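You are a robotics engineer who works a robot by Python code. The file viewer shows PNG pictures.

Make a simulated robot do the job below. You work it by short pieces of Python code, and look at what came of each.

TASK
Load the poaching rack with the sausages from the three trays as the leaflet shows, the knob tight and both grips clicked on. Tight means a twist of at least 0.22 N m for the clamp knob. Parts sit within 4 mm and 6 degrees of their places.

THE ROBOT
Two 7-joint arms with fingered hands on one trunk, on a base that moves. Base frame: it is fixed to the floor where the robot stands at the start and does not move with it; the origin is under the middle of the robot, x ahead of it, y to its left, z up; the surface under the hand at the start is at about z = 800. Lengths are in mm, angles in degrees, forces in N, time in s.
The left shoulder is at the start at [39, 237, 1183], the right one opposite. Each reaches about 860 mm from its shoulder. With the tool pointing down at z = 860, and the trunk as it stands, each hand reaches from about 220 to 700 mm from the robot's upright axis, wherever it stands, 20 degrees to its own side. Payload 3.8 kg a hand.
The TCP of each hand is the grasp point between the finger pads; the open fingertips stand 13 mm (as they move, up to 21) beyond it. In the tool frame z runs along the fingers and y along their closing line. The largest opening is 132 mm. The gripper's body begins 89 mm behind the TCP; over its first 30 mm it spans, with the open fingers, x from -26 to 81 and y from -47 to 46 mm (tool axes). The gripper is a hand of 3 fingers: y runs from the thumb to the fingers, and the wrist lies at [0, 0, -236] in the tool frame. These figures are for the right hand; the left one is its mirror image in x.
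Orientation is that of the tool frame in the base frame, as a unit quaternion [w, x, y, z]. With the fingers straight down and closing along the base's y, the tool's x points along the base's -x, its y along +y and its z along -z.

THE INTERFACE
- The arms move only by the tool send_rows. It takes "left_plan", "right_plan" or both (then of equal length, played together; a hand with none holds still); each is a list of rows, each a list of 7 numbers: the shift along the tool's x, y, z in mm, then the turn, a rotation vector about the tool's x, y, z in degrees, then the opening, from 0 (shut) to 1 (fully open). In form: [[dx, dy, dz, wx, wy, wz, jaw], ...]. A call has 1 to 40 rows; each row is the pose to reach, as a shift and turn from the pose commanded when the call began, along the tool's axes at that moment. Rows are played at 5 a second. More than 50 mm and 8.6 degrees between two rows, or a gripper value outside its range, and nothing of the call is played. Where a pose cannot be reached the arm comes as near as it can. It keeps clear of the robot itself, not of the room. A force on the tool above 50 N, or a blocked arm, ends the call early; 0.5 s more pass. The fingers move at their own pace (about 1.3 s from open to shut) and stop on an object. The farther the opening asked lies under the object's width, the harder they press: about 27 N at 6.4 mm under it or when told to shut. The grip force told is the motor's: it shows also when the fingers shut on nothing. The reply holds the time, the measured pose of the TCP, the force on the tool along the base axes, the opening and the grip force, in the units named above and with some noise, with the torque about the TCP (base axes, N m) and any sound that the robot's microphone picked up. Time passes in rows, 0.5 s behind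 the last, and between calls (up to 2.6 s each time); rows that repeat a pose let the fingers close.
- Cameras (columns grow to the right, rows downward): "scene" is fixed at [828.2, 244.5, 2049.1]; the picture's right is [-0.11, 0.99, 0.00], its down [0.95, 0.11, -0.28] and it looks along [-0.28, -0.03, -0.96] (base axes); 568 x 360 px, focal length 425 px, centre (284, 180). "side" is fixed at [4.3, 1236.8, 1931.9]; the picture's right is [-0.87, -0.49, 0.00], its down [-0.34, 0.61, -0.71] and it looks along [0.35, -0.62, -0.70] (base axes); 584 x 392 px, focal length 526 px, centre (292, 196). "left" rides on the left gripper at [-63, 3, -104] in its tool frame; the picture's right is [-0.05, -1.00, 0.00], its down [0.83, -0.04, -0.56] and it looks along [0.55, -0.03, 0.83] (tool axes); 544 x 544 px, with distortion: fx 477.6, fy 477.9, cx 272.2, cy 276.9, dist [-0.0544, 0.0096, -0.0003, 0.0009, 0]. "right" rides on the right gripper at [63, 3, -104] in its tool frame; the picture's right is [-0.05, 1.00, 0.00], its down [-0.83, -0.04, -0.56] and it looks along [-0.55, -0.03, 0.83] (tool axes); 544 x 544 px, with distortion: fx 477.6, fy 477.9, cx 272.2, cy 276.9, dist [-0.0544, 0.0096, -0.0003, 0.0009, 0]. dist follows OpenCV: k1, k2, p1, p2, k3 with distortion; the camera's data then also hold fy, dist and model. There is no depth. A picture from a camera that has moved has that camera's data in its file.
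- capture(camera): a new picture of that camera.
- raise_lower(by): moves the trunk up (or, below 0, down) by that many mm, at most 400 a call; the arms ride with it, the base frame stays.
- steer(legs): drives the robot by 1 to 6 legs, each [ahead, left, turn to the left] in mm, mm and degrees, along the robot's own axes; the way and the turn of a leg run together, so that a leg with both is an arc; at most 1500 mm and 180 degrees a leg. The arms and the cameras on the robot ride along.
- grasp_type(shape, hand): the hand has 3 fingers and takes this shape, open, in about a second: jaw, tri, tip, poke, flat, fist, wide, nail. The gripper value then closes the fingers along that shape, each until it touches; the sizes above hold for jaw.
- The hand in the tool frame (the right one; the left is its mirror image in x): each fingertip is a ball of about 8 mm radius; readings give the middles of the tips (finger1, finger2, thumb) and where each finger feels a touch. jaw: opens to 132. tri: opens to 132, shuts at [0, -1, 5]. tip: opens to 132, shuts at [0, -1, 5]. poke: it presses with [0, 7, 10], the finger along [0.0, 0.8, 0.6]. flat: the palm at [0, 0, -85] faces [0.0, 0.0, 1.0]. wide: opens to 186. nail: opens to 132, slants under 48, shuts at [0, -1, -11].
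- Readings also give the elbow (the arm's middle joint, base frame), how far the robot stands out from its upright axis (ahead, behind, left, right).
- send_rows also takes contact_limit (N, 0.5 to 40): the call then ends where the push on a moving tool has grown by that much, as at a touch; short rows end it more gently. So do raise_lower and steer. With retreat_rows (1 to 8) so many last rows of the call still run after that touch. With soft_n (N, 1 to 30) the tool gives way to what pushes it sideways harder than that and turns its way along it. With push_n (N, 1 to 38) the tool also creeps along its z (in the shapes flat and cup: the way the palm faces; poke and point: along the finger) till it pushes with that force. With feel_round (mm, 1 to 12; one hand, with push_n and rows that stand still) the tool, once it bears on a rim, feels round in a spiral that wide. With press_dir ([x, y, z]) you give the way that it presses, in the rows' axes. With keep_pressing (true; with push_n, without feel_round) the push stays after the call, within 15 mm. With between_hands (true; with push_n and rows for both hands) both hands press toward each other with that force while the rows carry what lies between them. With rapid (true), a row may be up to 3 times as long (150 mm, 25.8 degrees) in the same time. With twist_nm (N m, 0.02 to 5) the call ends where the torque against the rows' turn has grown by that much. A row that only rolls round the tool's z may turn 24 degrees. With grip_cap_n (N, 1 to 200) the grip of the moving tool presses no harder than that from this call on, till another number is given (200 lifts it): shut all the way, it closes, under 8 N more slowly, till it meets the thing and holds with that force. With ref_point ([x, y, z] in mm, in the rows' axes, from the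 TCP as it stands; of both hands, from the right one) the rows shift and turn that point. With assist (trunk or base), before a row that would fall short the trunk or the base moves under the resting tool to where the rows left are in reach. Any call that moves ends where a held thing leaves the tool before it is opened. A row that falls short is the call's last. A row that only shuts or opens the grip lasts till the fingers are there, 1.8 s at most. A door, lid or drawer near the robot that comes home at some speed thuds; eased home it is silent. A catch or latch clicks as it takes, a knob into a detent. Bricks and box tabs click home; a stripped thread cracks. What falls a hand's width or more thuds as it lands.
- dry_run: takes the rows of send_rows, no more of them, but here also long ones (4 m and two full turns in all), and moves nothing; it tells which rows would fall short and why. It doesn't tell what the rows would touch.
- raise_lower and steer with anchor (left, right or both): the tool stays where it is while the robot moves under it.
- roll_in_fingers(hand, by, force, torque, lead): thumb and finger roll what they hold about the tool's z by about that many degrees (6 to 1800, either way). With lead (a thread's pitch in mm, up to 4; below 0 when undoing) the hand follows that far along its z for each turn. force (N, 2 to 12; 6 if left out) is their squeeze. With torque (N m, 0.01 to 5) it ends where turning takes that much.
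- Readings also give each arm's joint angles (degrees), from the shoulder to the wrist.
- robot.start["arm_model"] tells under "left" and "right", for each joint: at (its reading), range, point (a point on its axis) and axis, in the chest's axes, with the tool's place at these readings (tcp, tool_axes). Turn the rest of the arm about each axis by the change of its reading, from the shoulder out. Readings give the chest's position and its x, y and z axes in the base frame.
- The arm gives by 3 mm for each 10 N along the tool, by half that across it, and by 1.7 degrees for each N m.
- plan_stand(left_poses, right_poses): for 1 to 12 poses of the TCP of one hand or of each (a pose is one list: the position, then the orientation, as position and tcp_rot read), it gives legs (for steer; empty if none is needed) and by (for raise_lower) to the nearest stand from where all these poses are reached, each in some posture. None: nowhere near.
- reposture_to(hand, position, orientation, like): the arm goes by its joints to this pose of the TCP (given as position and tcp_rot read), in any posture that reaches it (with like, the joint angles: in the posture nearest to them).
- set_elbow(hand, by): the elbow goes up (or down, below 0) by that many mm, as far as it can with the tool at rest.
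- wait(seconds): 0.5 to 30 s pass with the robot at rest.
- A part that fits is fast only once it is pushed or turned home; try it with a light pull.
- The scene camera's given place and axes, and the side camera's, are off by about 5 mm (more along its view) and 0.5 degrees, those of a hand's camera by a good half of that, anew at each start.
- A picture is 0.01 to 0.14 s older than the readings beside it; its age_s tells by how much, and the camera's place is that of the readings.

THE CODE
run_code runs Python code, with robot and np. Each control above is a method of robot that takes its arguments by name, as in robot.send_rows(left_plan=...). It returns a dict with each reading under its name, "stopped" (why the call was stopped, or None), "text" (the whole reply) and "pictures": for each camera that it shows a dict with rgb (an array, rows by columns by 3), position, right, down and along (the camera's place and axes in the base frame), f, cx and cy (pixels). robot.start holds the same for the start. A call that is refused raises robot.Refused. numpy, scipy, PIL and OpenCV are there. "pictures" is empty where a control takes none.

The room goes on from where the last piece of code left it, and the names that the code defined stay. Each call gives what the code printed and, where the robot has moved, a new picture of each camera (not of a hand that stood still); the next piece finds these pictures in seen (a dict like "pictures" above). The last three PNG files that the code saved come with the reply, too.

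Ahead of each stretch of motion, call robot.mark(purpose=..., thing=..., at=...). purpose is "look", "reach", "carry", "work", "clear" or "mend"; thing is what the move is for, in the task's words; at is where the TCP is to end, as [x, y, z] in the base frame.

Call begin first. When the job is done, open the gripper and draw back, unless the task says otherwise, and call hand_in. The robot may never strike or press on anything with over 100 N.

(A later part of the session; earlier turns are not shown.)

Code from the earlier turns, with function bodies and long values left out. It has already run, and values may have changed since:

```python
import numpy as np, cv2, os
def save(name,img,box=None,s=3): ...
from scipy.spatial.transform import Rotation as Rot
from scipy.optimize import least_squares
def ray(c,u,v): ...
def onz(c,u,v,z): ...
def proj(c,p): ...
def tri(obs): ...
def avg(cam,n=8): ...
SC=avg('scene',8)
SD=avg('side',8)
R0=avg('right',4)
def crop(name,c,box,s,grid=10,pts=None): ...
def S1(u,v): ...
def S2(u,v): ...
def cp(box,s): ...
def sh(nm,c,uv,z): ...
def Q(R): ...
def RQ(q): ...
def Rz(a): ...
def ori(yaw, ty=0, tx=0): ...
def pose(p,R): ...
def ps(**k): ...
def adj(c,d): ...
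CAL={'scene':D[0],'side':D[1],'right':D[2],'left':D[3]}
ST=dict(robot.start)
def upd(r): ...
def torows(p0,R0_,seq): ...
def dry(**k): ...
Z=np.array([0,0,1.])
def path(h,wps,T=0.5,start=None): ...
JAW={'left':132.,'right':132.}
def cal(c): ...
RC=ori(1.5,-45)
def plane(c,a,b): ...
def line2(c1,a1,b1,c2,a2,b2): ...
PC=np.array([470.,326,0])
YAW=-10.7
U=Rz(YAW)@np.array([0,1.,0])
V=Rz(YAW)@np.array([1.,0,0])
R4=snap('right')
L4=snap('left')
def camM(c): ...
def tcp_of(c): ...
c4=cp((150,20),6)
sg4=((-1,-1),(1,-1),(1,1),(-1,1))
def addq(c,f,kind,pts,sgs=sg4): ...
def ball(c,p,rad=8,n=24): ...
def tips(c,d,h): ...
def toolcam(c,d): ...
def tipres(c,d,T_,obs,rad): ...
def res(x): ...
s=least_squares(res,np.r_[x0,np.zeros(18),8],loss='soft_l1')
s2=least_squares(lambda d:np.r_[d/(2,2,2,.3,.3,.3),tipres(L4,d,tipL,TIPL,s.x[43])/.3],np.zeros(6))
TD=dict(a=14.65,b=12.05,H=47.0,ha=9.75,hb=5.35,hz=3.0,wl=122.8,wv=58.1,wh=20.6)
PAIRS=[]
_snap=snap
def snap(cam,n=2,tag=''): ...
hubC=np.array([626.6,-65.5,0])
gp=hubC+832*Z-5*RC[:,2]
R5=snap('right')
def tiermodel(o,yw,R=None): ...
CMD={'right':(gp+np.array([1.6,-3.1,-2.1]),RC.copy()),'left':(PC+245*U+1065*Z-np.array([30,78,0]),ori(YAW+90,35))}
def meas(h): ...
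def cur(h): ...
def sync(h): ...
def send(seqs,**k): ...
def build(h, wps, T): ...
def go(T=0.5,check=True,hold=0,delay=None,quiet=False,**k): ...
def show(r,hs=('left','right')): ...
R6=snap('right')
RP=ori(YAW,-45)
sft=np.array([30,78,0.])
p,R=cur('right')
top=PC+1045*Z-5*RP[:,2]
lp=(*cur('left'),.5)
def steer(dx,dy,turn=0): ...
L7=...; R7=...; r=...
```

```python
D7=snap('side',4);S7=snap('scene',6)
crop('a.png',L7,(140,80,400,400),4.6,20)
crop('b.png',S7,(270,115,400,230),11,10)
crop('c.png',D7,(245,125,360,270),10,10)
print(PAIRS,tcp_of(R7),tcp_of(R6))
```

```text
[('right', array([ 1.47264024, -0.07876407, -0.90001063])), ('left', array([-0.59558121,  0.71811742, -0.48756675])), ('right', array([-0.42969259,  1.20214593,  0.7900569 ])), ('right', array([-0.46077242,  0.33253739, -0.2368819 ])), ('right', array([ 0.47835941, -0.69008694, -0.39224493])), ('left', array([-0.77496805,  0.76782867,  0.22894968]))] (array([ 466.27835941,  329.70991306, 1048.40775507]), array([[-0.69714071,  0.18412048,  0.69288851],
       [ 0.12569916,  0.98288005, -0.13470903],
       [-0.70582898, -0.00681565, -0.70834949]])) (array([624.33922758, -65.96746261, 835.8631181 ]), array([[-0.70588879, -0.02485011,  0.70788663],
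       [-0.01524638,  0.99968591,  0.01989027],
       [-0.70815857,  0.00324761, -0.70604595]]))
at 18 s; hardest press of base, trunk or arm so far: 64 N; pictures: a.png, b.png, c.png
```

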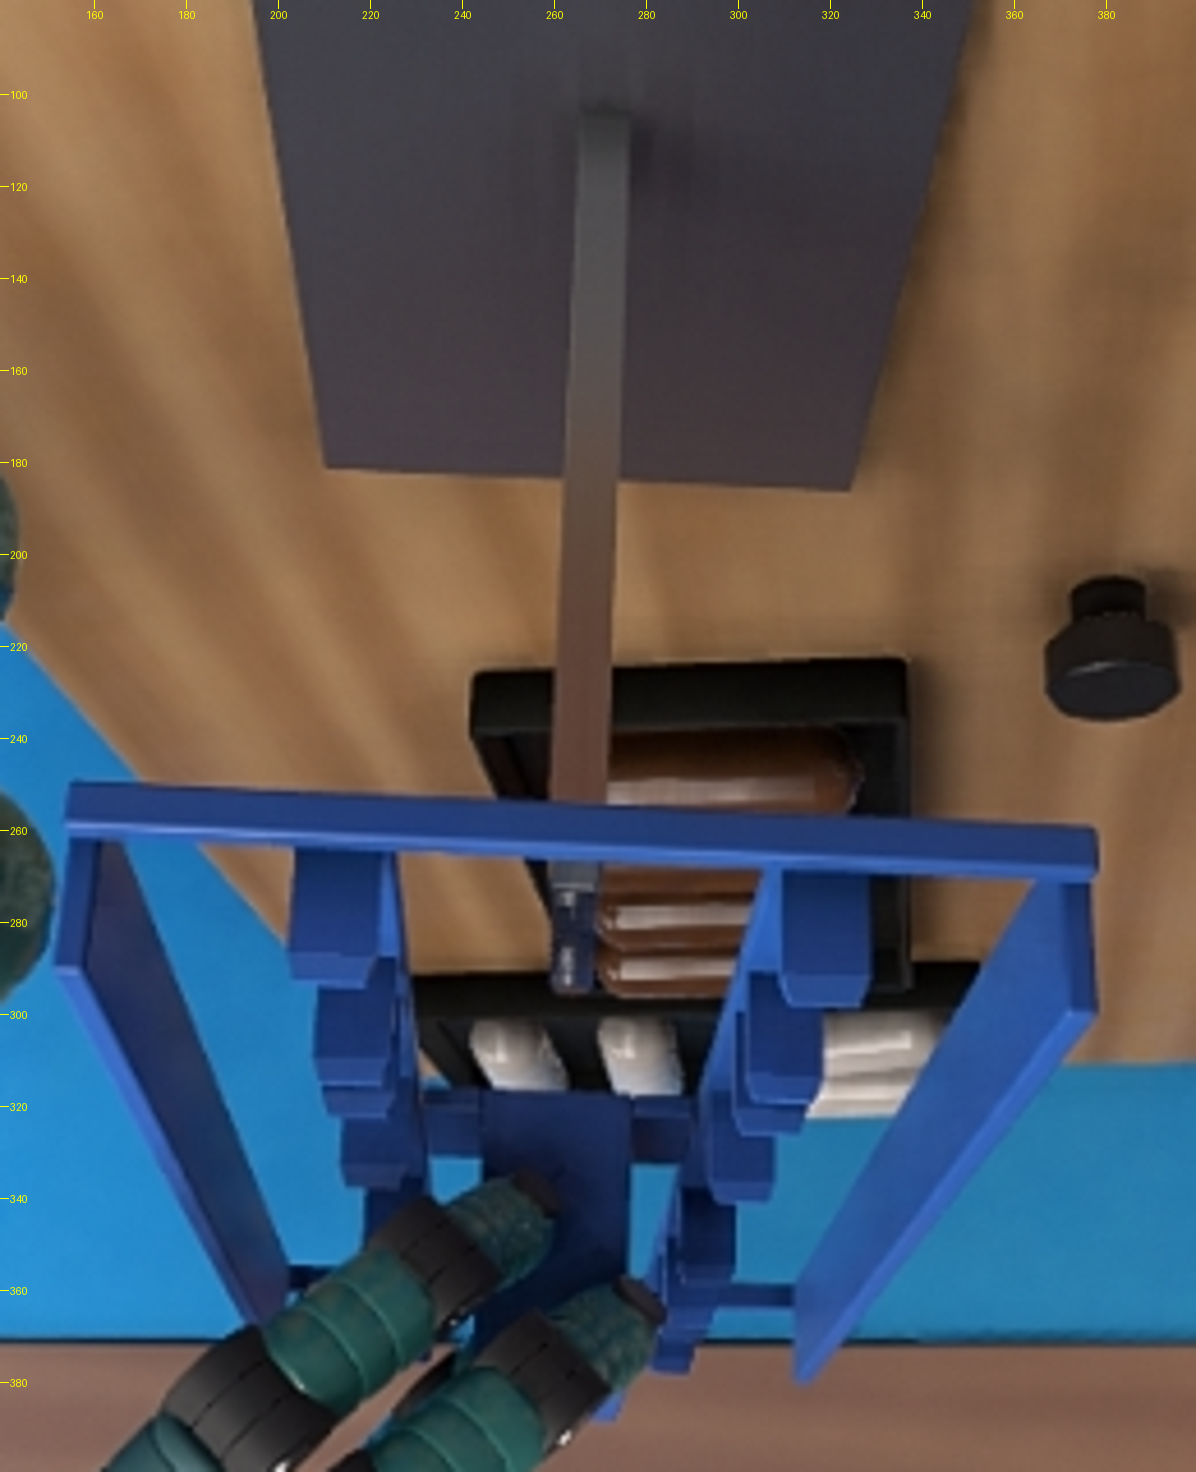

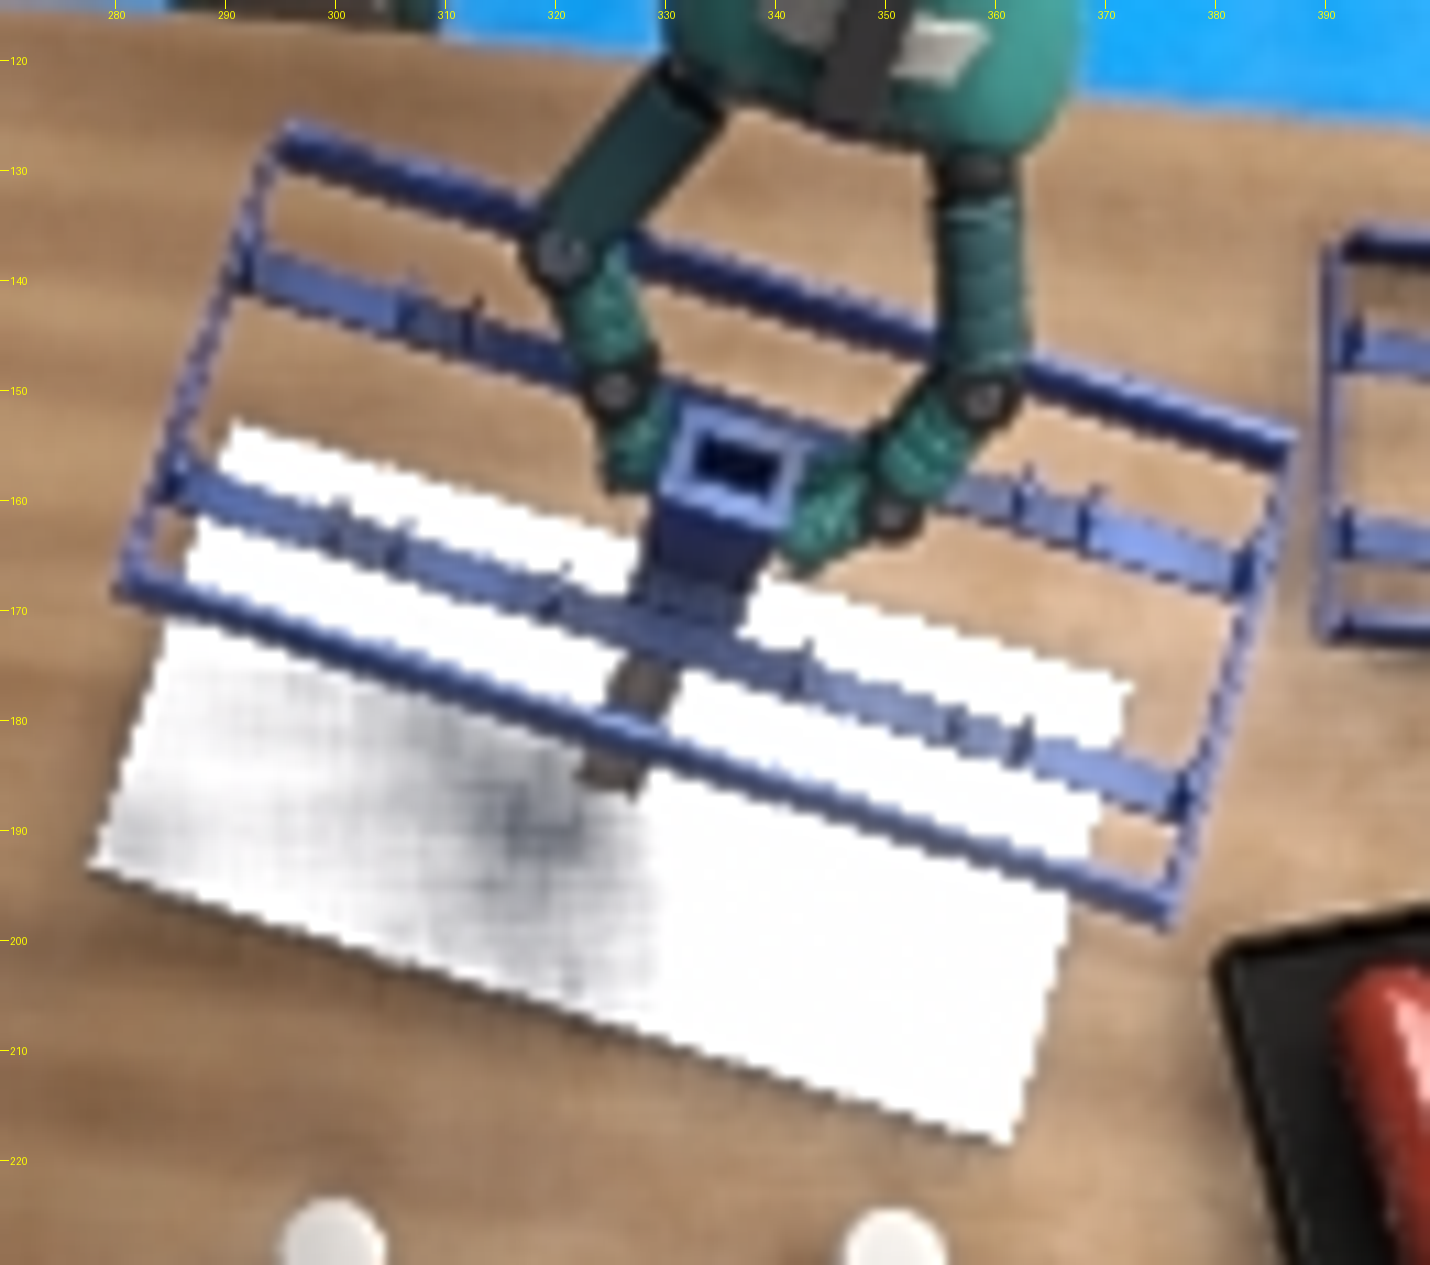

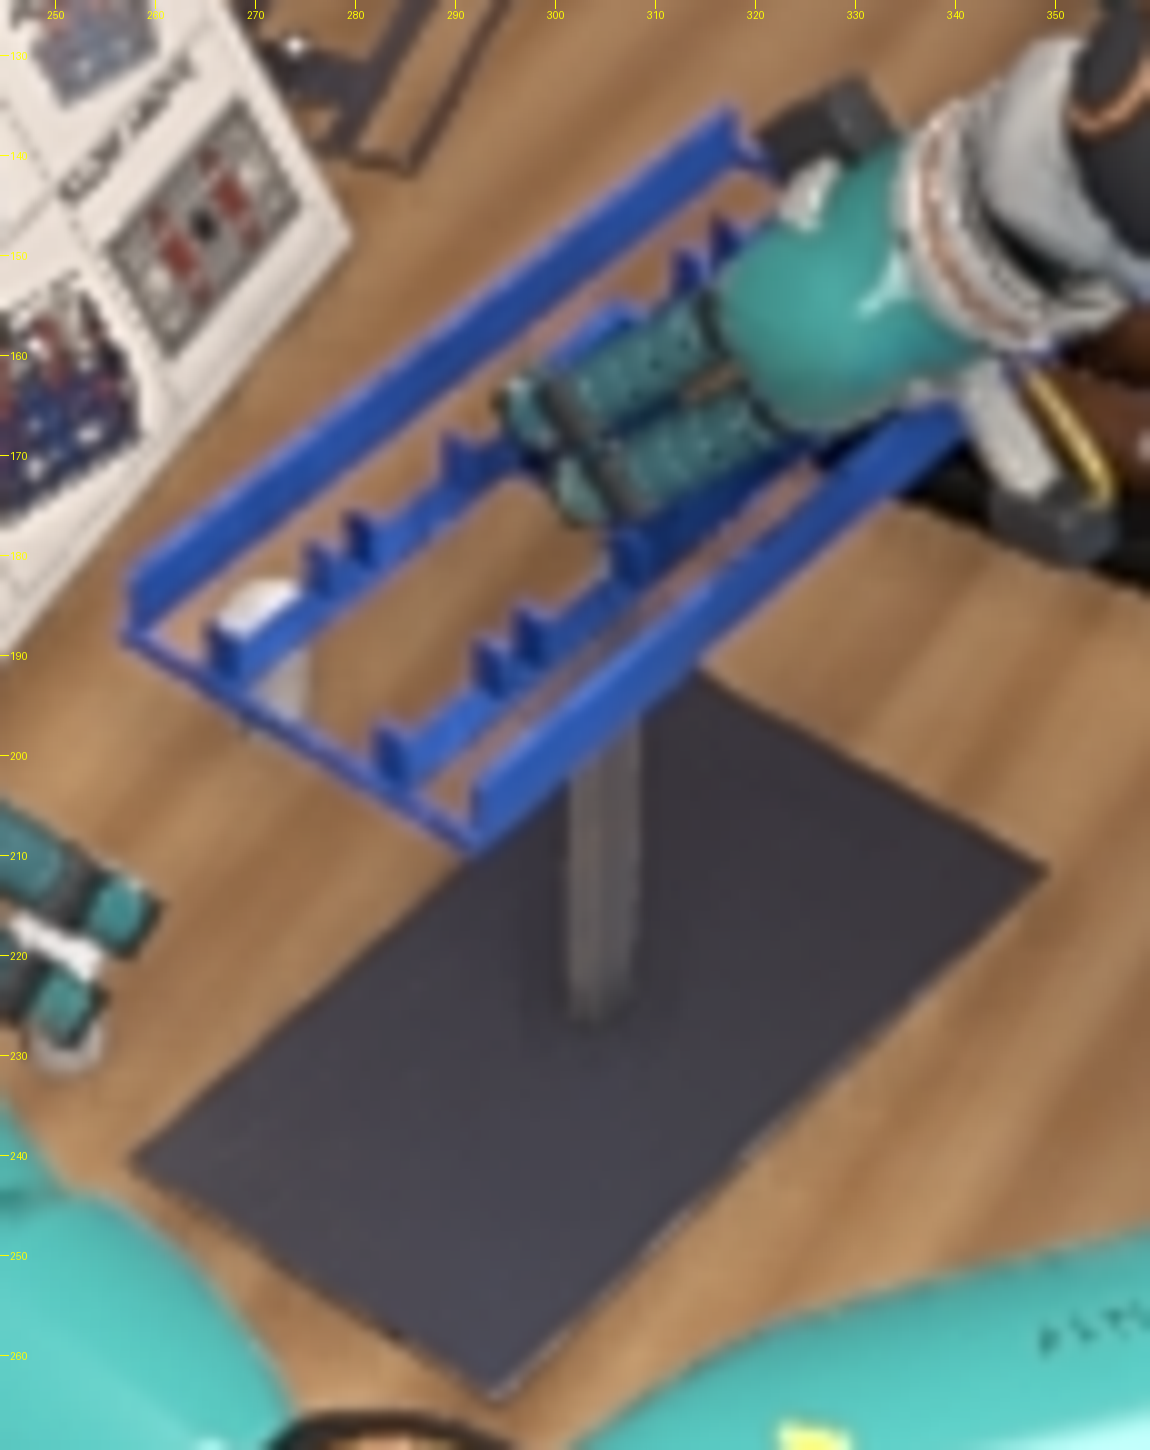

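```python
def fit(obs,objs,sigcam=None,prior=None,verbose=True):
    # obs: (cam, obj, local point or (point,direction), uv, sigma); objs: name -> (x0[6], sig[6]); pose = xyz + (rx,ry,yaw)
    cl=[];[cl.append(o[0]) for o in obs if not any(o[0] is c for c in cl)]
    on=list(objs);no=len(on)
    def pz(x): return x[:3],Rz(x[5])@Rot.from_rotvec(np.radians([x[3],x[4],0])).as_matrix()
    def rs(x):
        O={n:pz(x[6*i:6*i+6]) for i,n in enumerate(on)};E=x[6*no:].reshape(-1,6)
        C=[adj(c,CAL[c['name']]+e) for c,e in zip(cl,E)];r=[]
        for c,n,l,uv,sg in obs:
            cc=C[[i for i,k in enumerate(cl) if k is c][0]];o,R=O[n]
            if len(l)==2:
                a,b=proj(cc,[o+R@np.array(l[0],float),o+R@(np.array(l[0],float)+np.array(l[1],float))]);t=(b-a)/np.linalg.norm(b-a);e=np.array(uv)-a
                r.append((e[0]*t[1]-e[1]*t[0])/sg)
            else: r+=list((proj(cc,o+R@np.array(l,float))[0]-uv)/sg)
        for i,n in enumerate(on): r+=list((x[6*i:6*i+6]-objs[n][0])/objs[n][1])
        for c,e in zip(cl,E): r+=list(e/((1,1,1,.25,.25,.25) if c['name'] in('left','right') else (1.5,1.5,1.5,.08,.08,.08)))
        return np.array(r)
    s=least_squares(rs,np.r_[np.concatenate([objs[n][0] for n in on]),np.zeros(6*len(cl))],loss='soft_l1')
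    out={n:s.x[6*i:6*i+6] for i,n in enumerate(on)};out['cov']=np.linalg.inv(s.jac.T@s.jac);out['E']=s.x[6*no:].reshape(-1,6)
    if verbose:
        for n in on: print(n,out[n].round(2))
        print('E',out['E'].round(2),'\nres',s.fun[:len(s.fun)-6*no-6*len(cl)].round(1))
    return out
cl7=cp((140,80),4.6);cs7=cp((270,115),11);cd7=cp((245,125),10)
pw,pl=66.7,128.9
ob=[(L7,'P',(-pw,-pl,0),cl7(325,467),.4),(L7,'P',(pw,-pl,0),cl7(851,491),.4),(L7,'P',((-pw,20,0),(0,30,0)),cl7(252,0),.4),(L7,'P',((pw,20,0),(0,30,0)),cl7(973,0),.4),
(L7,'P',(-4.8,9,0),cl7(579,113),.6),(L7,'P',(4.8,9,0),cl7(631,114),.6),(L7,'P',((-4.8,9,130),(0,0,10)),cl7(550,790),.3),(L7,'P',((4.8,9,130),(0,0,10)),cl7(609,790),.3),(L7,'P',((0,0,170),(0,0,10)),cl7(574.5,930),.3),
(L7,'T',(-58.1,126,0),cl7(70,781),1),(L7,'T',(58.1,126,0),cl7(1097,830),1),(L7,'T',(-58.1,122.8,20.6),cl7(54,968),.6),(L7,'T',(58.1,122.8,20.6),cl7(1097,1015),.6),(L7,'T',(58.1,-122.8,20.6),cl7(812,1383),.6),(L7,'T',(-12.05,14.65,0),cl7(482,1091),.4),(L7,'T',(12.05,14.65,0),cl7(633,1095),.4),
(S7,'P',(-pw,-pl,0),cs7(233,423),.3),(S7,'P',(-pw,pl,0),cs7(1133,684),.3),(S7,'P',(pw,pl,0),cs7(1011,1144),.3),(S7,'P',(pw,-pl,0),cs7(89,866),.3),(S7,'T',(0,0,47),cs7(737,466),.2),
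(S7,'T',(-58.1,-122.8,20.6),cs7(287,120),.5),(S7,'T',(-58.1,122.8,20.6),cs7(1298,432),.5),(S7,'T',(58.1,126,0),cs7(1172,932),.5),(S7,'T',(58.1,-126,0),cs7(110,598),.5),
(D7,'P',(-pw,-pl,0),cd7(1050,871),.4),(D7,'P',(-pw,pl,0),cd7(495,1397),.4),(D7,'P',(pw,pl,0),cd7(126,1160),.4),(D7,'T',(58.1,126,0),cd7(121,640),.5),(D7,'T',(-58.1,126,0),cd7(475,858),.5),(D7,'T',(58.1,122.8,20.6),cd7(125,578),.5),(D7,'T',(-58.1,122.8,20.6),cd7(480,785),.5),(D7,'T',(58.1,-122.8,20.6),cd7(727,103),.5)]
# tier pose expected from the grip
p6,R6_=tcp_of(R6);p7,R7_=tcp_of(R7);To=R6_.T@(np.array([626.7,-65.6,801.3])-p6);TR=R6_.T@Rz(1.54)
print('from grip',p7+R7_@To,Rot.from_matrix(R7_@TR).as_euler('xyz',degrees=True))
F=fit(ob,{'P':(np.array([470,326,803.5,0,0,-10.7]),np.array([20,20,1,.02,.02,5])),'T':(np.array([469,329,1014,0,0,-10.7]),np.array([20,20,10,1,1,5]))})
d=F['P'][:3]-F['T'][:3];print('post-tier: v',d@V,'u',d@U);J=np.zeros((2,len(F['cov'])));J[0,:3]=V;J[0,6:9]=-V;J[1,:3]=U;J[1,6:9]=-U;print(np.sqrt(np.diag(J@F['cov']@J.T)))
```

```text
from grip [ 468.48849767  329.25601383 1013.83570462] [ -0.57620643   0.18887323 -10.49535324]
P [469.49 330.44 809.66   0.    -0.   -10.51]
T [ 468.01  332.43 1014.55   -0.71   -0.13  -11.27]
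E [[-0.1  -0.27  2.27 -0.08  0.04 -0.41]
 [ 1.64  0.14  0.81 -0.    0.1   0.01]
 [-1.06  0.25  0.09  0.01 -0.06 -0.  ]] 
res [ 0.9  1.6 -2.   0.5  0.9 -1.   0.6 -2.6 -0.7 -2.1 -1.5  0.9 -0.   0.1  0.9 -0.8  0.7 -0.3 -0.4 -0.5 -0.7 -1.7 -0.8  1.1  0.1  0.7  1.4  0.6  0.2 -0.9  0.5
 -0.2 -0.8  0.9 -0.4 -0.2  0.  -0.6  0.5  1.3  0.7 -0.1 -0.4  0.9 -0.1 -0.4 -1.7  0.1  0.3  0.4 -0.4 -0.2  0.6 -0.8 -0.2 -0.2 -0.2 -0.3  1.2  1.2  0.3]
post-tier: v 1.821337630904618 u -1.679424893692813
[0.34234032 0.73561041]
at 18 s; hardest press of base, trunk or arm so far: 64 N; pictures: none, as the robot has not moved
```

```python
cl4=cp((190,0),5.5)
def mk(pw,pl):
    o2=[]
    for c,n,l,uv,sg in ob:
        if n=='P':
            f_=lambda q:tuple(np.sign(q[0])*pw if i==0 and abs(q[0])>60 else np.sign(q[1])*pl if i==1 and abs(q[1])>100 else q[i] for i in range(3))
            l=(f_(l[0]),l[1]) if len(l)==2 else f_(l)
        o2.append((c,n,l,uv,sg))
    o2+=[(L4,'P',(-pw,-pl,0),cl4(156,757),.4),(L4,'P',(pw,-pl,0),cl4(880,792),.4),(L4,'P',((-pw,20,0),(0,30,0)),cl4(73,0),.4),(L4,'P',((pw,20,0),(0,30,0)),cl4(1117,0),.4),(L4,'P',(-4.8,9,0),cl4(541,160),.6),(L4,'P',(4.8,9,0),cl4(614,162),.6),(L4,'P',((-4.8,9,130),(0,0,10)),cl4(519,1100),.3),(L4,'P',((4.8,9,130),(0,0,10)),cl4(604,1100),.3),(L4,'P',((0,0,170),(0,0,10)),cl4(554,1300),.3)]
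    return o2
for pw_,pl_ in((66,127.5),(66.7,128.9),(67.5,130),(66,130),(67.5,127.5)):
    F=fit(mk(pw_,pl_),{'P':(np.array([470,326,806,0,0,-10.7]),np.array([20,20,10,.02,.02,5])),'T':(np.array([468.5,329.3,1013.8,-.5,.2,-10.6]),np.array([2,2,2,.5,.5,.5]))},verbose=False)
    d=F['P'][:3]-F['T'][:3];print(pw_,pl_,F['P'].round(1),F['T'].round(1),'v %.1f u %.1f'%(d@V,d@U),np.abs(F['E']/[1,1,1,.25,.25,.25]).sum().round(1))
L4a=cal(L4)
for q in((561,1155),(554,1241),(551,1392)):
    o,dd=ray(L4a,*cl4(*q));print([ (o+dd*((F['P'][:3]+u_*U-o)@U)/(dd@U))[2].round(1) for u_ in(9,4,-3)])
```

```text
66 127.5 [469.5 332.7 816.2   0.   -0.  -10.5] [ 467.9  333.2 1017.8   -1.    -0.1  -11.2] v 1.7 u -0.2 15.7
66.7 128.9 [469.3 330.3 812.8   0.   -0.  -10.5] [ 467.8  332.  1016.6   -0.9   -0.1  -11.2] v 1.7 u -1.4 14.3
67.5 130 [468.9 328.1 808.6   0.   -0.  -10.5] [ 467.6  330.6 1014.6   -0.8   -0.1  -11.2] v 1.7 u -2.2 12.1
66 130 [469.4 330.5 816.3   0.   -0.  -10.4] [ 467.9  331.9 1018.5   -1.2   -0.1  -11.2] v 1.7 u -1.0 18.7
67.5 127.5 [468.9 329.5 808.7   0.   -0.  -10.5] [ 467.6  331.8 1014.3   -0.6   -0.1  -11.2] v 1.7 u -2.0 10.4
[np.float64(964.6), np.float64(961.8), np.float64(957.9)]
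[np.float64(975.7), np.float64(973.1), np.float64(969.5)]
[np.float64(994.4), np.float64(992.2), np.float64(989.1)]
at 18 s; hardest press of base, trunk or arm so far: 64 N; pictures: none, as the robot has not moved
```

```python
PC=np.array([469.2,329,0]);YAW=-10.5
U=Rz(YAW)@np.array([0,1.,0]); V=Rz(YAW)@np.array([1.,0,0])
p,R=cur('right')
dR_=Rz(0.5)@Rot.from_rotvec(np.radians([0.5,0,0])).as_matrix()
p1=p+1.7*V-1.7*U-19*Z
robot.mark(purpose='carry',thing='first blue tier',at=(p1-187*Z).tolist())
r=go(right=[(p1,dR_@R,0,50)],T=0.3)
R8=snap('right');L8=snap('left');S8=snap('scene',4)
print(tcp_of(R8)[0]-tcp_of(R7)[0],np.degrees(Rot.from_matrix(tcp_of(R8)[1]@tcp_of(R7)[1].T).as_rotvec()))
crop('a.png',L8,(200,220,330,350),10,10)
```

```text
rows 4
t 19.4 stopped: None
right [465.5, 325.3, 1030.3] F [0.3, -0.7, 0.4] M [0.0, 0.02, 0.0] w 26.7 g 26.7 q [114.0, 30.0, -85.0, 120.0, 62.0, -99.0, 34.0] elb [382.0, 76.0, 1274.0]
   right_touch : [[12.6, 15.6, 5.5], [-11.8, 16.4, 4.5], [-0.4, -14.1, 2.3]]
  err right [-0.7  0.5  0.8]
[ -0.39377005  -3.6730289  -18.80589876] [ 0.53702113 -0.0111936   0.47118115]
at 19 s; hardest press of base, trunk or arm so far: 64 N; pictures: scene, right, side, a.png
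```

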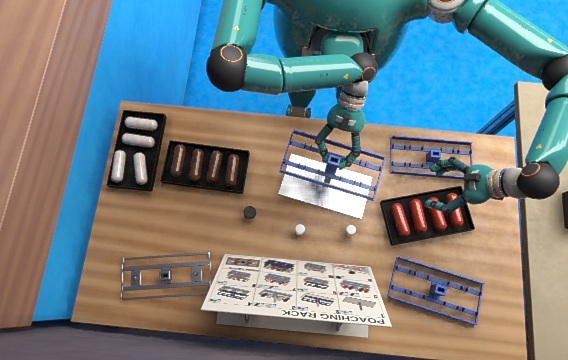

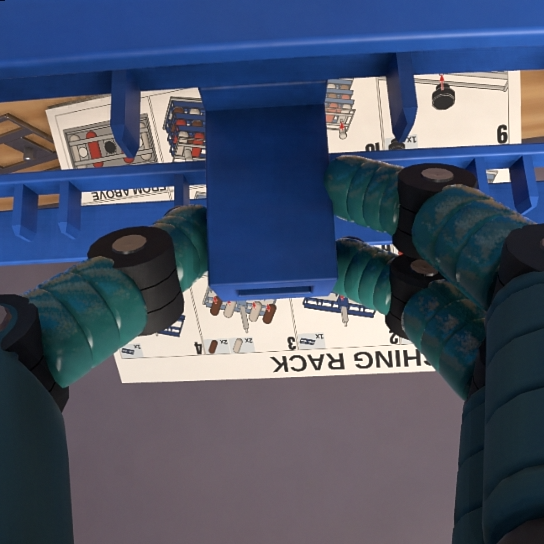

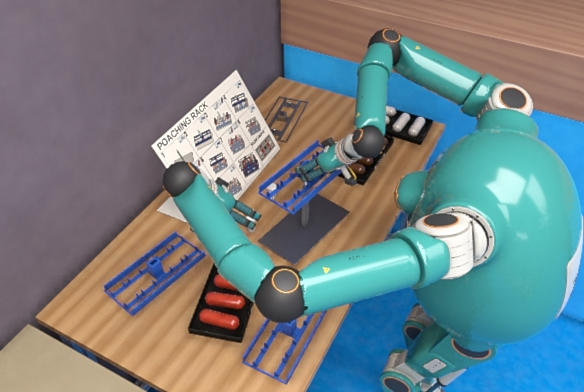

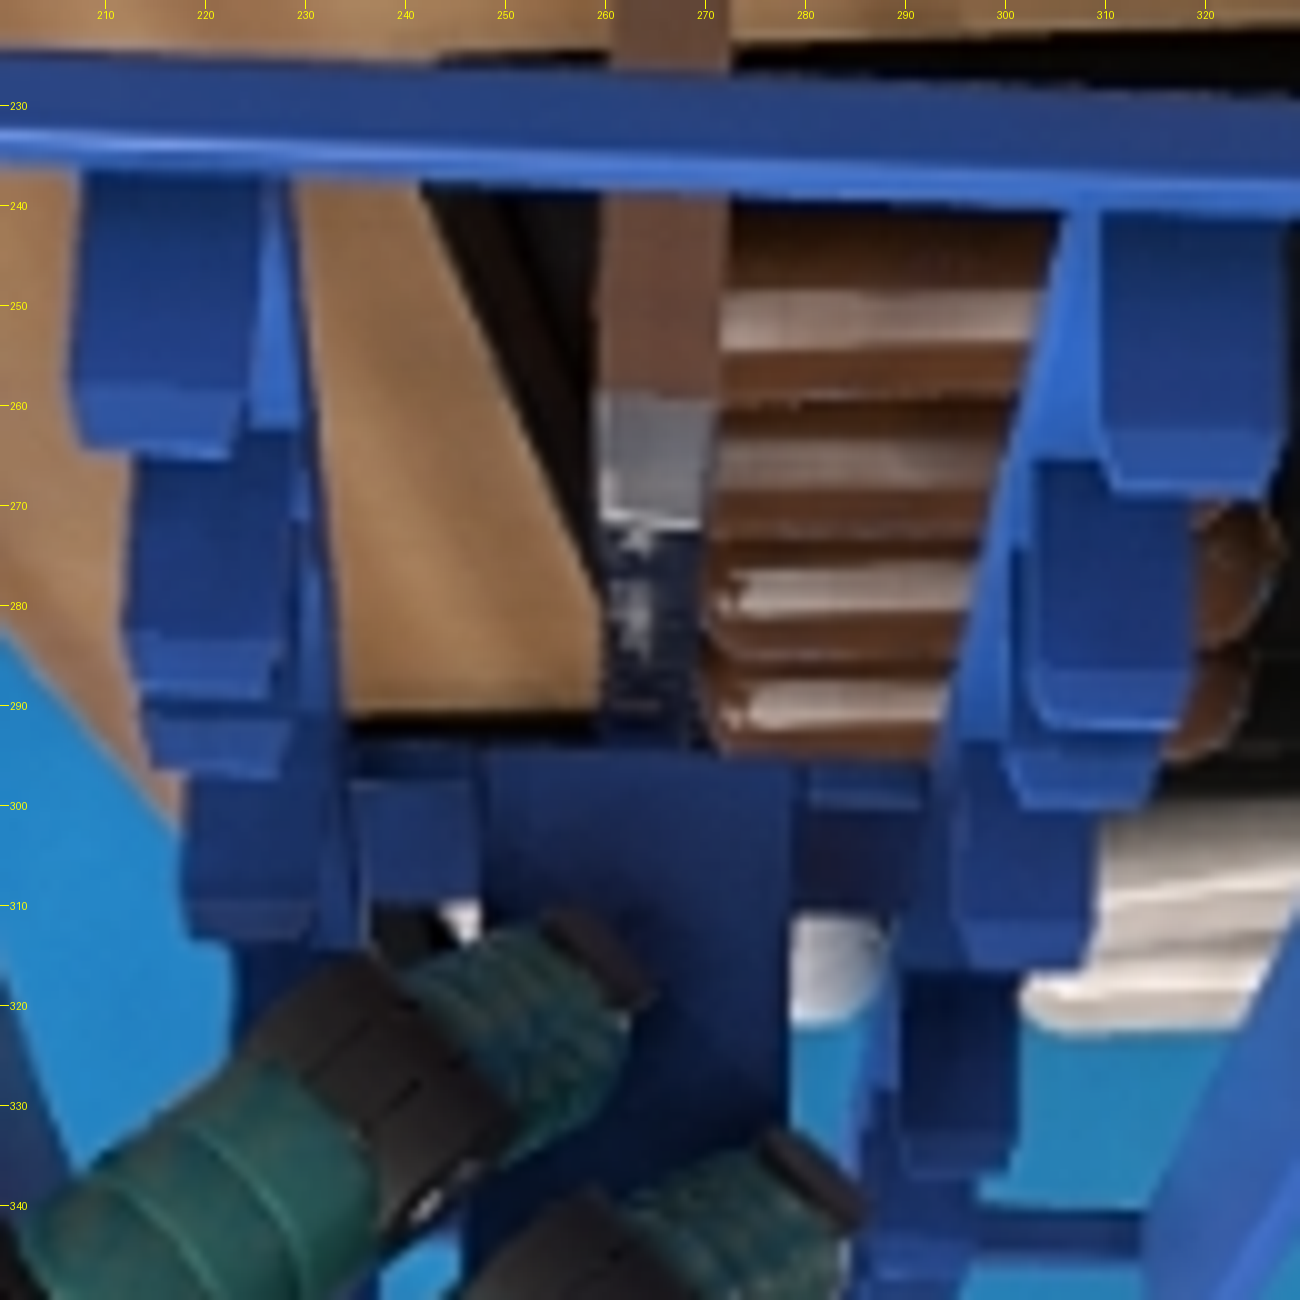

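```python
p,R=cur('right');p1=p+0.7*V+0.8*U
r=go(right=[(p1-3*Z,R,0,25),(p1-62*Z,R,0,25)],T=0.2,contact_limit=6)
R9=snap('right');L9=snap('left')
```

```text
rows 14
t 22.5 stopped: None
right [467.4, 328.7, 967.3] F [-1.8, 0.9, 0.1] M [0.02, 0.03, 0.02] w 26.1 g 27.4 q [108.0, 26.0, -91.0, 118.0, 54.0, -98.0, 38.0] elb [388.0, 86.0, 1235.0]
   right_touch : [[12.5, 16.3, 5.7], [-12.7, 16.5, 5.3], [-0.1, -13.6, 3.2]]
  err right [ 0.4  3.2 -0.2]
at 23 s; hardest press of base, trunk or arm so far: 64 N; pictures: scene, right, side
```

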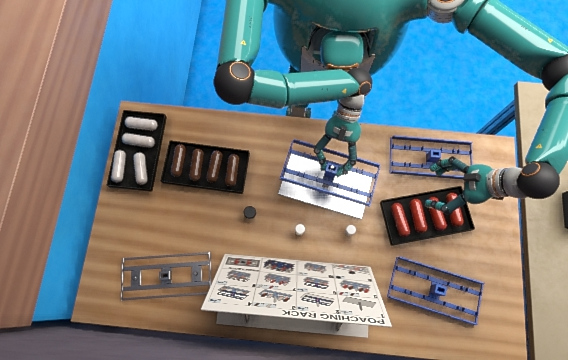

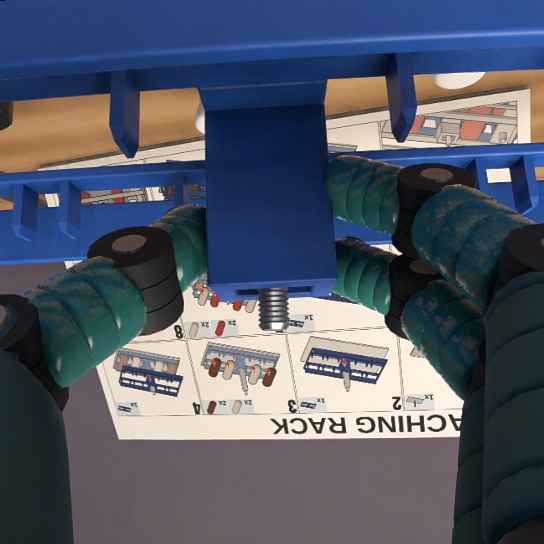

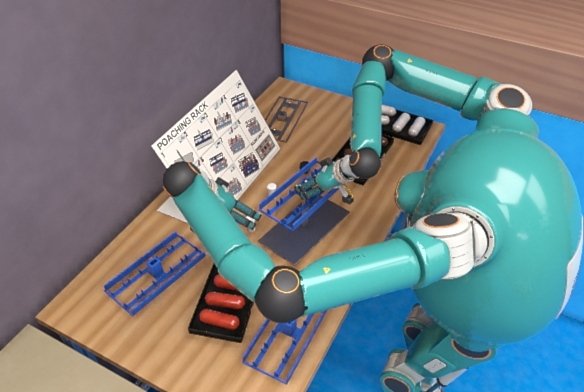

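```python
p,R=cur('right');p1=p-0.5*V+1.0*U
r=go(right=[(np.array([p1[0],p1[1],854]),R,0,70)],T=0.4)
if not r['stopped']:
    p,R=cur('right')
    r=go(right=[(p-22*Z,R,0,12)],T=0.1,contact_limit=4)
R10=snap('right');L10=snap('left');print(tcp_of(R10)[0])
```

```text
rows 11
t 25.0 stopped: None
right [466.5, 328.5, 852.6] F [-1.9, -1.7, 0.3] M [0.0, -0.01, -0.01] w 25.7 g 26.8 q [99.0, 19.0, -102.0, 111.0, 42.0, -93.0, 43.0] elb [390.0, 109.0, 1158.0]
   right_touch : [[12.2, 14.9, 4.3], [-11.7, 16.0, 5.2], [-0.3, -13.5, 3.8]]
  err right [-0.2  2.  -1.4]
rows 10
t 27.0 stopped: stopped in row 8 (right hand): the force on the tool changed by as much as was asked; the commanded pose now lies on the row's line, as far along as the tool got
right [466.6, 329.2, 844.1] F [0.1, -0.4, 0.2] M [0.01, -0.03, -0.02] w 25.7 g 27.3 q [98.0, 18.0, -103.0, 110.0, 40.0, -92.0, 44.0] elb [390.0, 108.0, 1152.0]
   right_touch : [[11.8, 15.8, 5.3], [-12.2, 16.6, 4.9], [-0.6, -14.0, 3.7]]
   stopped in row 8 (right hand) : the force on the tool changed by as much as was asked; the commanded pose now lies on the row's line, as far along as the tool got
  err right [0. 0. 0.]
[467.17430052 328.35996687 843.02350562]
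at 27 s; hardest press of base, trunk or arm so far: 64 N; pictures: scene, right, side
```

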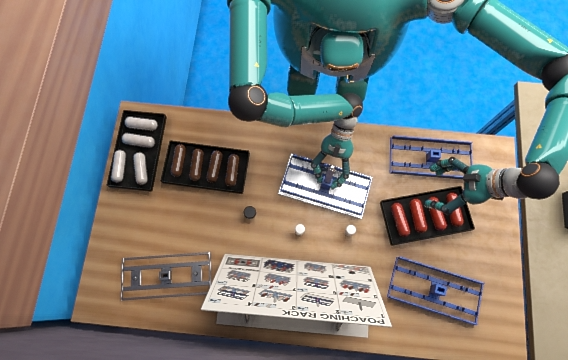

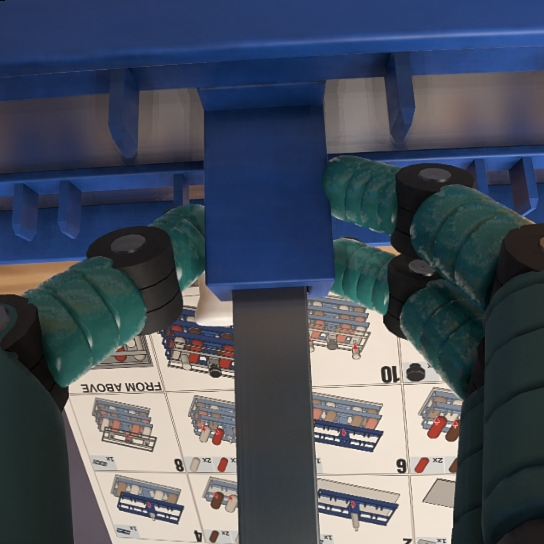

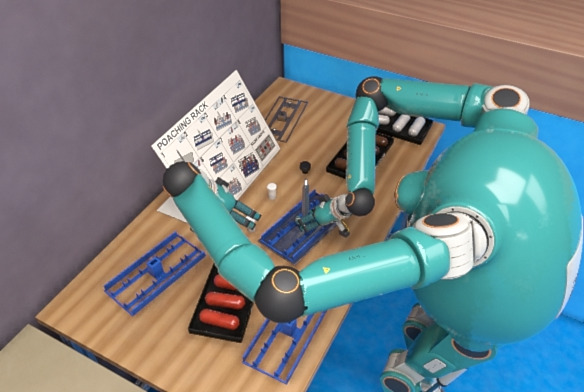

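```python
from scipy.ndimage import map_coordinates, gaussian_filter
def rays(c,uv):
    uv=np.asarray(uv,float)
    if c.get('dist') is not None:
        K=np.array([[c['f'],0,c['cx']],[0,c.get('fy',c['f']),c['cy']],[0,0,1.]]);xy=cv2.undistortPoints(uv.reshape(-1,1,2),K,np.array(c['dist'],float)).reshape(-1,2)
    else: xy=(uv-[c['cx'],c['cy']])/c['f']
    d=np.array(c['along'])+xy[:,:1]*np.array(c['right'])+xy[:,1:]*np.array(c['down']);return d/np.linalg.norm(d,axis=1)[:,None]
def segd(o,D,a,b):
    A=(a-o)-((a-o)@D.T)[:,None]*D;B=(b-o)-((b-o)@D.T)[:,None]*D;E=B-A
    t=np.clip(-(A*E).sum(1)/(E*E).sum(1),0,1);return np.linalg.norm(A+t[:,None]*E,axis=1)
def ends(x):
    d=np.array([np.cos(np.radians(x[3])),np.sin(np.radians(x[3])),0]);return x[:3]-x[5]*d,x[:3]+x[5]*d
def sil(c,x,n=60):
    a,b=ends(x);pts=np.r_[ball(c,a,x[4],48),ball(c,b,x[4],48)].astype(np.float32);hl=cv2.convexHull(pts)[:,0].astype(float);hl=np.r_[hl,hl[:1]]
    s_=np.r_[0,np.cumsum(np.linalg.norm(np.diff(hl,axis=0),axis=1))];t=np.linspace(0,s_[-1],n,endpoint=False)
    f_=lambda t:np.c_[np.interp(t%s_[-1],s_,hl[:,0]),np.interp(t%s_[-1],s_,hl[:,1])]
    P_=f_(t);T_=f_(t+.5)-f_(t-.5);N=np.c_[T_[:,1],-T_[:,0]];N/=np.linalg.norm(N,axis=1)[:,None]
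    if ((P_-P_.mean(0))*N).sum()<0:N=-N
    return P_,N
def fitsaus(cs,x0,sig=(15,15,1,15,.5,1.),w0=5.):
    x=np.array(x0,float);x0=x.copy();cs=[cal(c) for c in cs]
    for w in (w0,w0/2,1.5):
        O=[]
        for c in cs:
            im=c['rgb'].astype(float);g=gaussian_filter(np.sqrt(np.maximum(im[...,0]-0.0*im[...,2],0)),.6)
            teal=(im[...,1]>im[...,0]+8)
            sc=c['f']/np.linalg.norm(x[:3]-c['position']);P_,N=sil(c,x);t=np.arange(-max(w*sc,1.5),max(w*sc,1.5)+.01,.2)
            Sx=P_[:,None,:]+t[None,:,None]*N[:,None,:];val=map_coordinates(g,[Sx[...,1],Sx[...,0]],order=1,mode='nearest')
            bad=map_coordinates(teal.astype(float),[Sx[...,1],Sx[...,0]],order=0,cval=1).max(1)>0
            gr=-np.gradient(val,axis=1);k=gr.argmax(1);ok=(~bad)&(gr.max(1)>.04)&(k>0)&(k<len(t)-1)
            if ok.sum()>5:O.append((c,rays(c,Sx[np.arange(len(k)),k][ok]),max(.4,.35/sc)))
        s=least_squares(lambda x:np.concatenate([(segd(c['position'],D,*ends(x))-x[4])/sg for c,D,sg in O]+[(x-x0)/sig*3]),x,loss='cauchy');x=s.x
    return x,np.median(np.abs(s.fun)),sum(len(o[1]) for o in O)
def guess(c,a,b,z=819):
    A=onz(cal(c),*a,z);B=onz(cal(c),*b,z);d=B-A;return [*((A+B)/2),np.degrees(np.arctan2(d[1],d[0])),16.5,34.5]
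fS=cp((60,90),6);fS7=cp((375,125),7)
G={'W1':(fS(395,190),fS(583,210)),'W2':(fS(375,285),fS(568,315)),'W3':(fS(365,362),fS(340,555)),'W4':(fS(473,375),fS(490,570)),
'B1':(fS(727,328),fS(697,520)),'B2':(fS(832,355),fS(808,545)),'B3':(fS(948,365),fS(908,555)),'B4':(fS(1047,385),fS(1022,577)),
'R1':(fS7(143,543),fS7(215,780)),'R2':(fS7(278,517),fS7(333,752)),'R3':(fS7(398,502),fS7(472,738)),'R4':(fS7(535,473),fS7(587,710))}
SA={};pp=[];pq=[]
for k,(a,b) in G.items():
    x,e,n=fitsaus([SC],guess(SC,a,b),(15,15,.3,15,.3,.5));print(k,'scene',x.round(1),round(e,2),n)
    if k[0]=='R': x,e,n=fitsaus([SC,SD],x,(15,15,1,15,.5,.5))
    elif k!='B4': x,e,n=fitsaus([R0],x,(15,15,.3,15,1,1))
    print('   ',x.round(1),round(e,2),n);SA[k]=x;pp+=list(sil(cal(R0),x)[0]) if k[0]!='R' else [];pq+=list(sil(cal(SC),x,24)[0])
crop('a.png',R0,(0,0,544,340),2.7,20,pp);crop('b.png',SC,(90,90,490,260),3.8,20,pq)
```

```text
W1 scene [ 341.8 -264.1  819.    89.4   17.2   34.5] 0.53 60
    [ 343.8 -261.7  819.    89.2   16.4   34.9] 0.4 54
W2 scene [ 397.  -260.8  819.    87.4   17.3   34.4] 0.7 60
    [ 400.1 -258.4  819.    86.9   16.5   34.5] 0.34 57
W3 scene [ 486.7 -302.1  819.     4.9   16.5   34.5] 0.28 60
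    [ 490.2 -300.2  819.     5.3   16.5   34.8] 0.33 37
W4 scene [ 485.6 -235.2  819.    17.5   16.5   34.6] 0.31 60
    [ 489.4 -232.5  819.    18.    16.5   34.9] 0.29 60
B1 scene [ 447.  -126.6  819.     0.8   16.5   34.6] 0.4 58
    [ 450.2 -123.2  819.     0.4   16.5   34.6] 0.53 57
B2 scene [453.9 -69.3 819.    1.5  16.5  34.5] 0.37 60
    [457.4 -65.5 819.    2.2  16.6  34.6] 0.49 58
B3 scene [452.9 -14.3 819.   -3.   16.5  34.5] 0.33 58
    [456.3  -9.8 819.   -2.9  16.5  34.8] 0.49 59
B4 scene [458.1  40.6 819.    1.3  16.5  34.5] 0.34 60
    [458.1  40.6 819.    1.3  16.5  34.5] 0.34 60
R1 scene [550.4 552.4 819.   19.9  16.5  34.5] 0.37 53
    [550.6 552.  820.4  20.6  16.5  34.5] 0.74 114
R2 scene [532.7 603.9 819.   15.   16.5  34.5] 0.32 56
    [532.6 603.8 819.   15.1  16.6  34.5] 0.28 115
R3 scene [520.  657.5 819.   19.4  16.6  34.5] 0.33 55
    [520.3 657.6 819.1  19.3  16.6  34.5] 0.28 114
R4 scene [501.5 709.5 819.   12.4  16.5  34.5] 0.27 54
    [501.8 709.5 819.1  13.1  16.6  34.4] 0.29 114
at 27 s; hardest press of base, trunk or arm so far: 64 N; pictures: a.png, b.png
```

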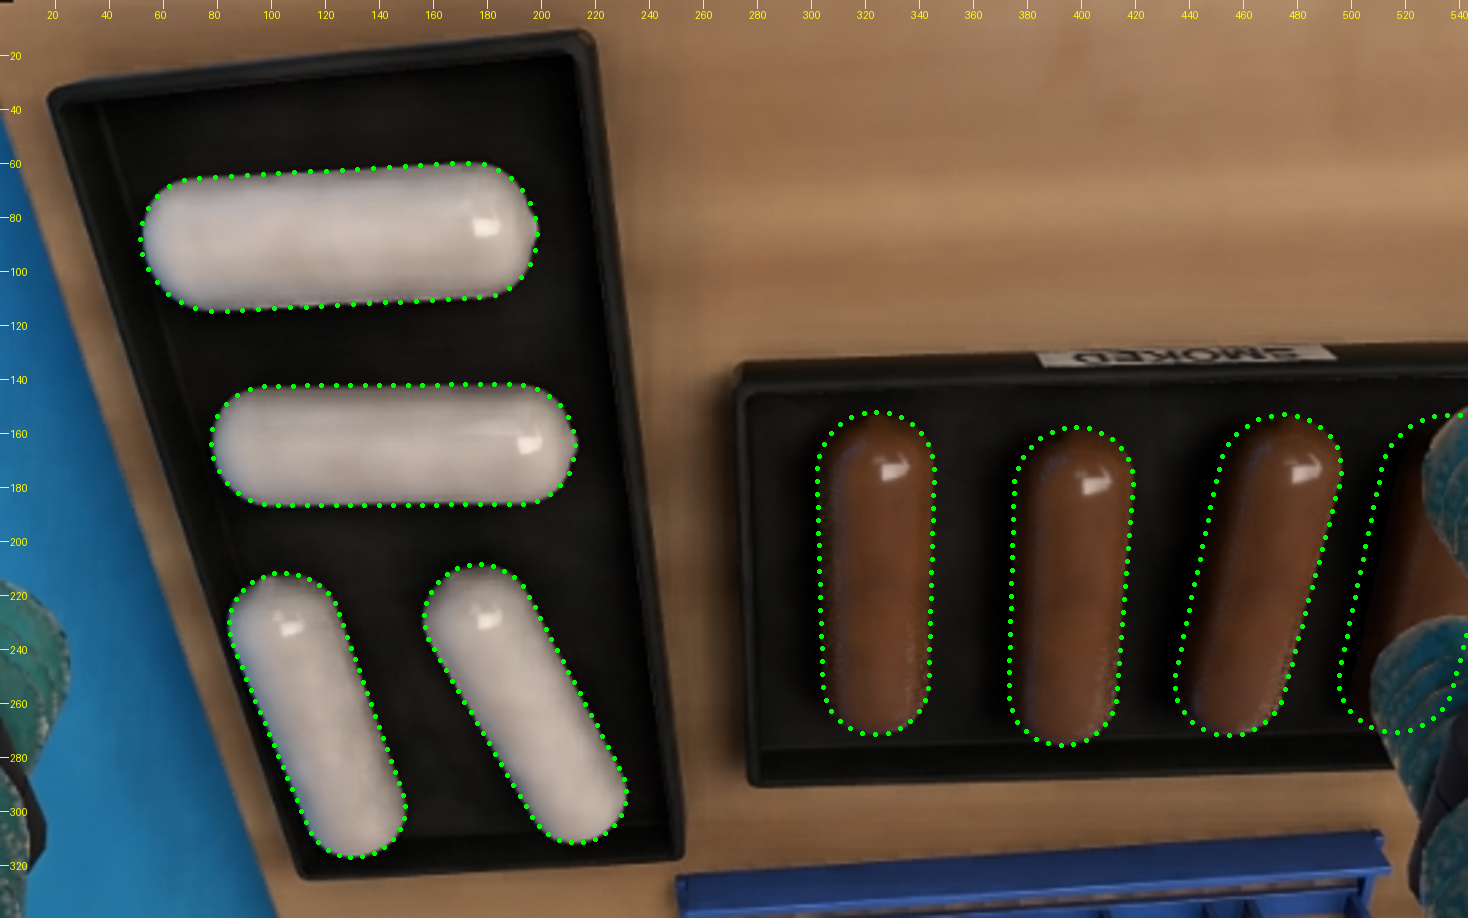

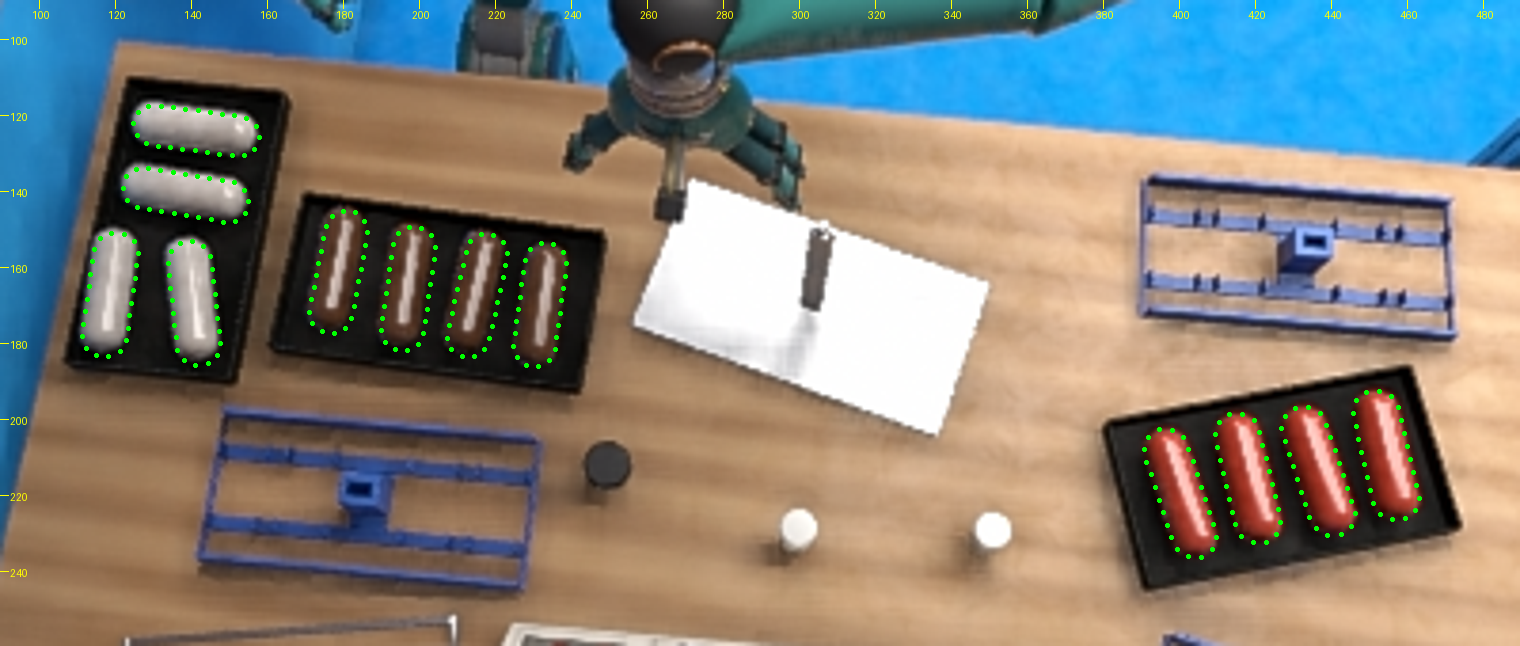

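```python
def onpl(c,uv,o,n):
    p,d=ray(c,*uv);return p+d*((o-p)@n)/(d@n)
c=adj(R4,CAL['right']+np.array([-0.23,-1.16,0.08,-0.01,-0.13,0.15]));o=np.array([626.68,-65.59,801.27]);Rt=Rz(1.54)
for nm_,q,v_ in(('pinL front l',(97,335),-31),('pinL front r',(152,333),-31),('pinL back r',(192,420),-21),('pinL top',(162,473),-22),('pinR front l',(1183,265),-31),('pinR front r',(1247,262),-31),('pinR top',(1203,411),-22)):
    print(nm_,(Rt.T@(onpl(c,c4(*q),o+v_*Rt[:,0],Rt[:,0])-o)).round(1))
for nm_,q in(('near rail inner',(300,218)),('far rail inner',(200,620)),('far rail outer',(200,698))): print(nm_,(Rt.T@(onz(c,*c4(*q),804.3)-o)).round(1))
for nm_,q in(('pin',(24,110)),('pin',(68,106)),('pin',(175,99)),('pin',(350,88)),('pin',(464,83)),('pin',(509,81))): print(nm_,(Rt.T@(onpl(c,q,o-22*Rt[:,0],Rt[:,0])-o)).round(1))
c=cal(L8);o=np.array([469.2,329,995.5]);g=cp((200,220),10)
for q in((70,385),(255,385),(85,450),(232,457),(1097,428),(1283,432),(1115,493),(1262,497),(80,170),(290,175),(1060,212)):
    w=onpl(c,g(*q),o+123*U,U)-o;print(q,round(w@V,1),round(w[2],1))
# finger joints from the scene picture
p,R=tcp_of(R7);c=cal(S7)
for nm_,q,x_ in(('thumb DIP',(615,390),-9),('thumb PIP',(562,258),-9),('thumb base',(695,85),-9),('f DIP',(892,515),-21),('f PIP',(983,400),-21),('f base',(975,165),-21)):
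    print(nm_,(R.T@(onpl(c,cs7(*q),p+x_*R[:,0],R[:,0])-p)).round(1))
print(R.T@(onz(c,*cs7(737,466),1013.8+47)-p))
```

```text
pinL front l [-31.  -31.2  15.9]
pinL front r [-31.  -28.2  16.1]
pinL back r [-21.  -28.3  15. ]
pinL top [-22.  -29.8  18.9]
pinR front l [-31.   27.6  16. ]
pinR front r [-31.   31.   16.1]
pinR top [-22.   29.4  19.2]
near rail inner [-22.2 -21.7   3. ]
far rail inner [ 22.2 -37.7   3. ]
far rail outer [ 33.8 -40.3   3. ]
pin [-22.  -84.2  18.8]
pin [-22.  -68.2  18.7]
pin [-22.  -30.3  19.1]
pin [-22.   29.4  19.2]
pin [-22.   67.9  19.5]
pin [-22.   83.1  19.5]
(70, 385) -31.1 19.0
(255, 385) -21.3 18.6
(85, 450) -30.1 22.7
(232, 457) -22.2 22.8
(1097, 428) 23.8 19.5
(1283, 432) 33.8 19.4
(1115, 493) 24.8 23.3
(1262, 497) 32.6 23.2
(80, 170) -31.5 6.3
(290, 175) -20.1 6.2
(1060, 212) 21.9 6.9
thumb DIP [ -9.  -30.5 -16.6]
thumb PIP [ -9.  -50.  -43.3]
thumb base [ -9.  -32.9 -90.3]
f DIP [-21.   35.5 -12. ]
f PIP [-21.   46.  -44.2]
f base [-21.   28.3 -95. ]
[-9.8626456   0.30296062 -7.66989854]
at 27 s; hardest press of base, trunk or arm so far: 64 N; pictures: none, as the robot has not moved
```

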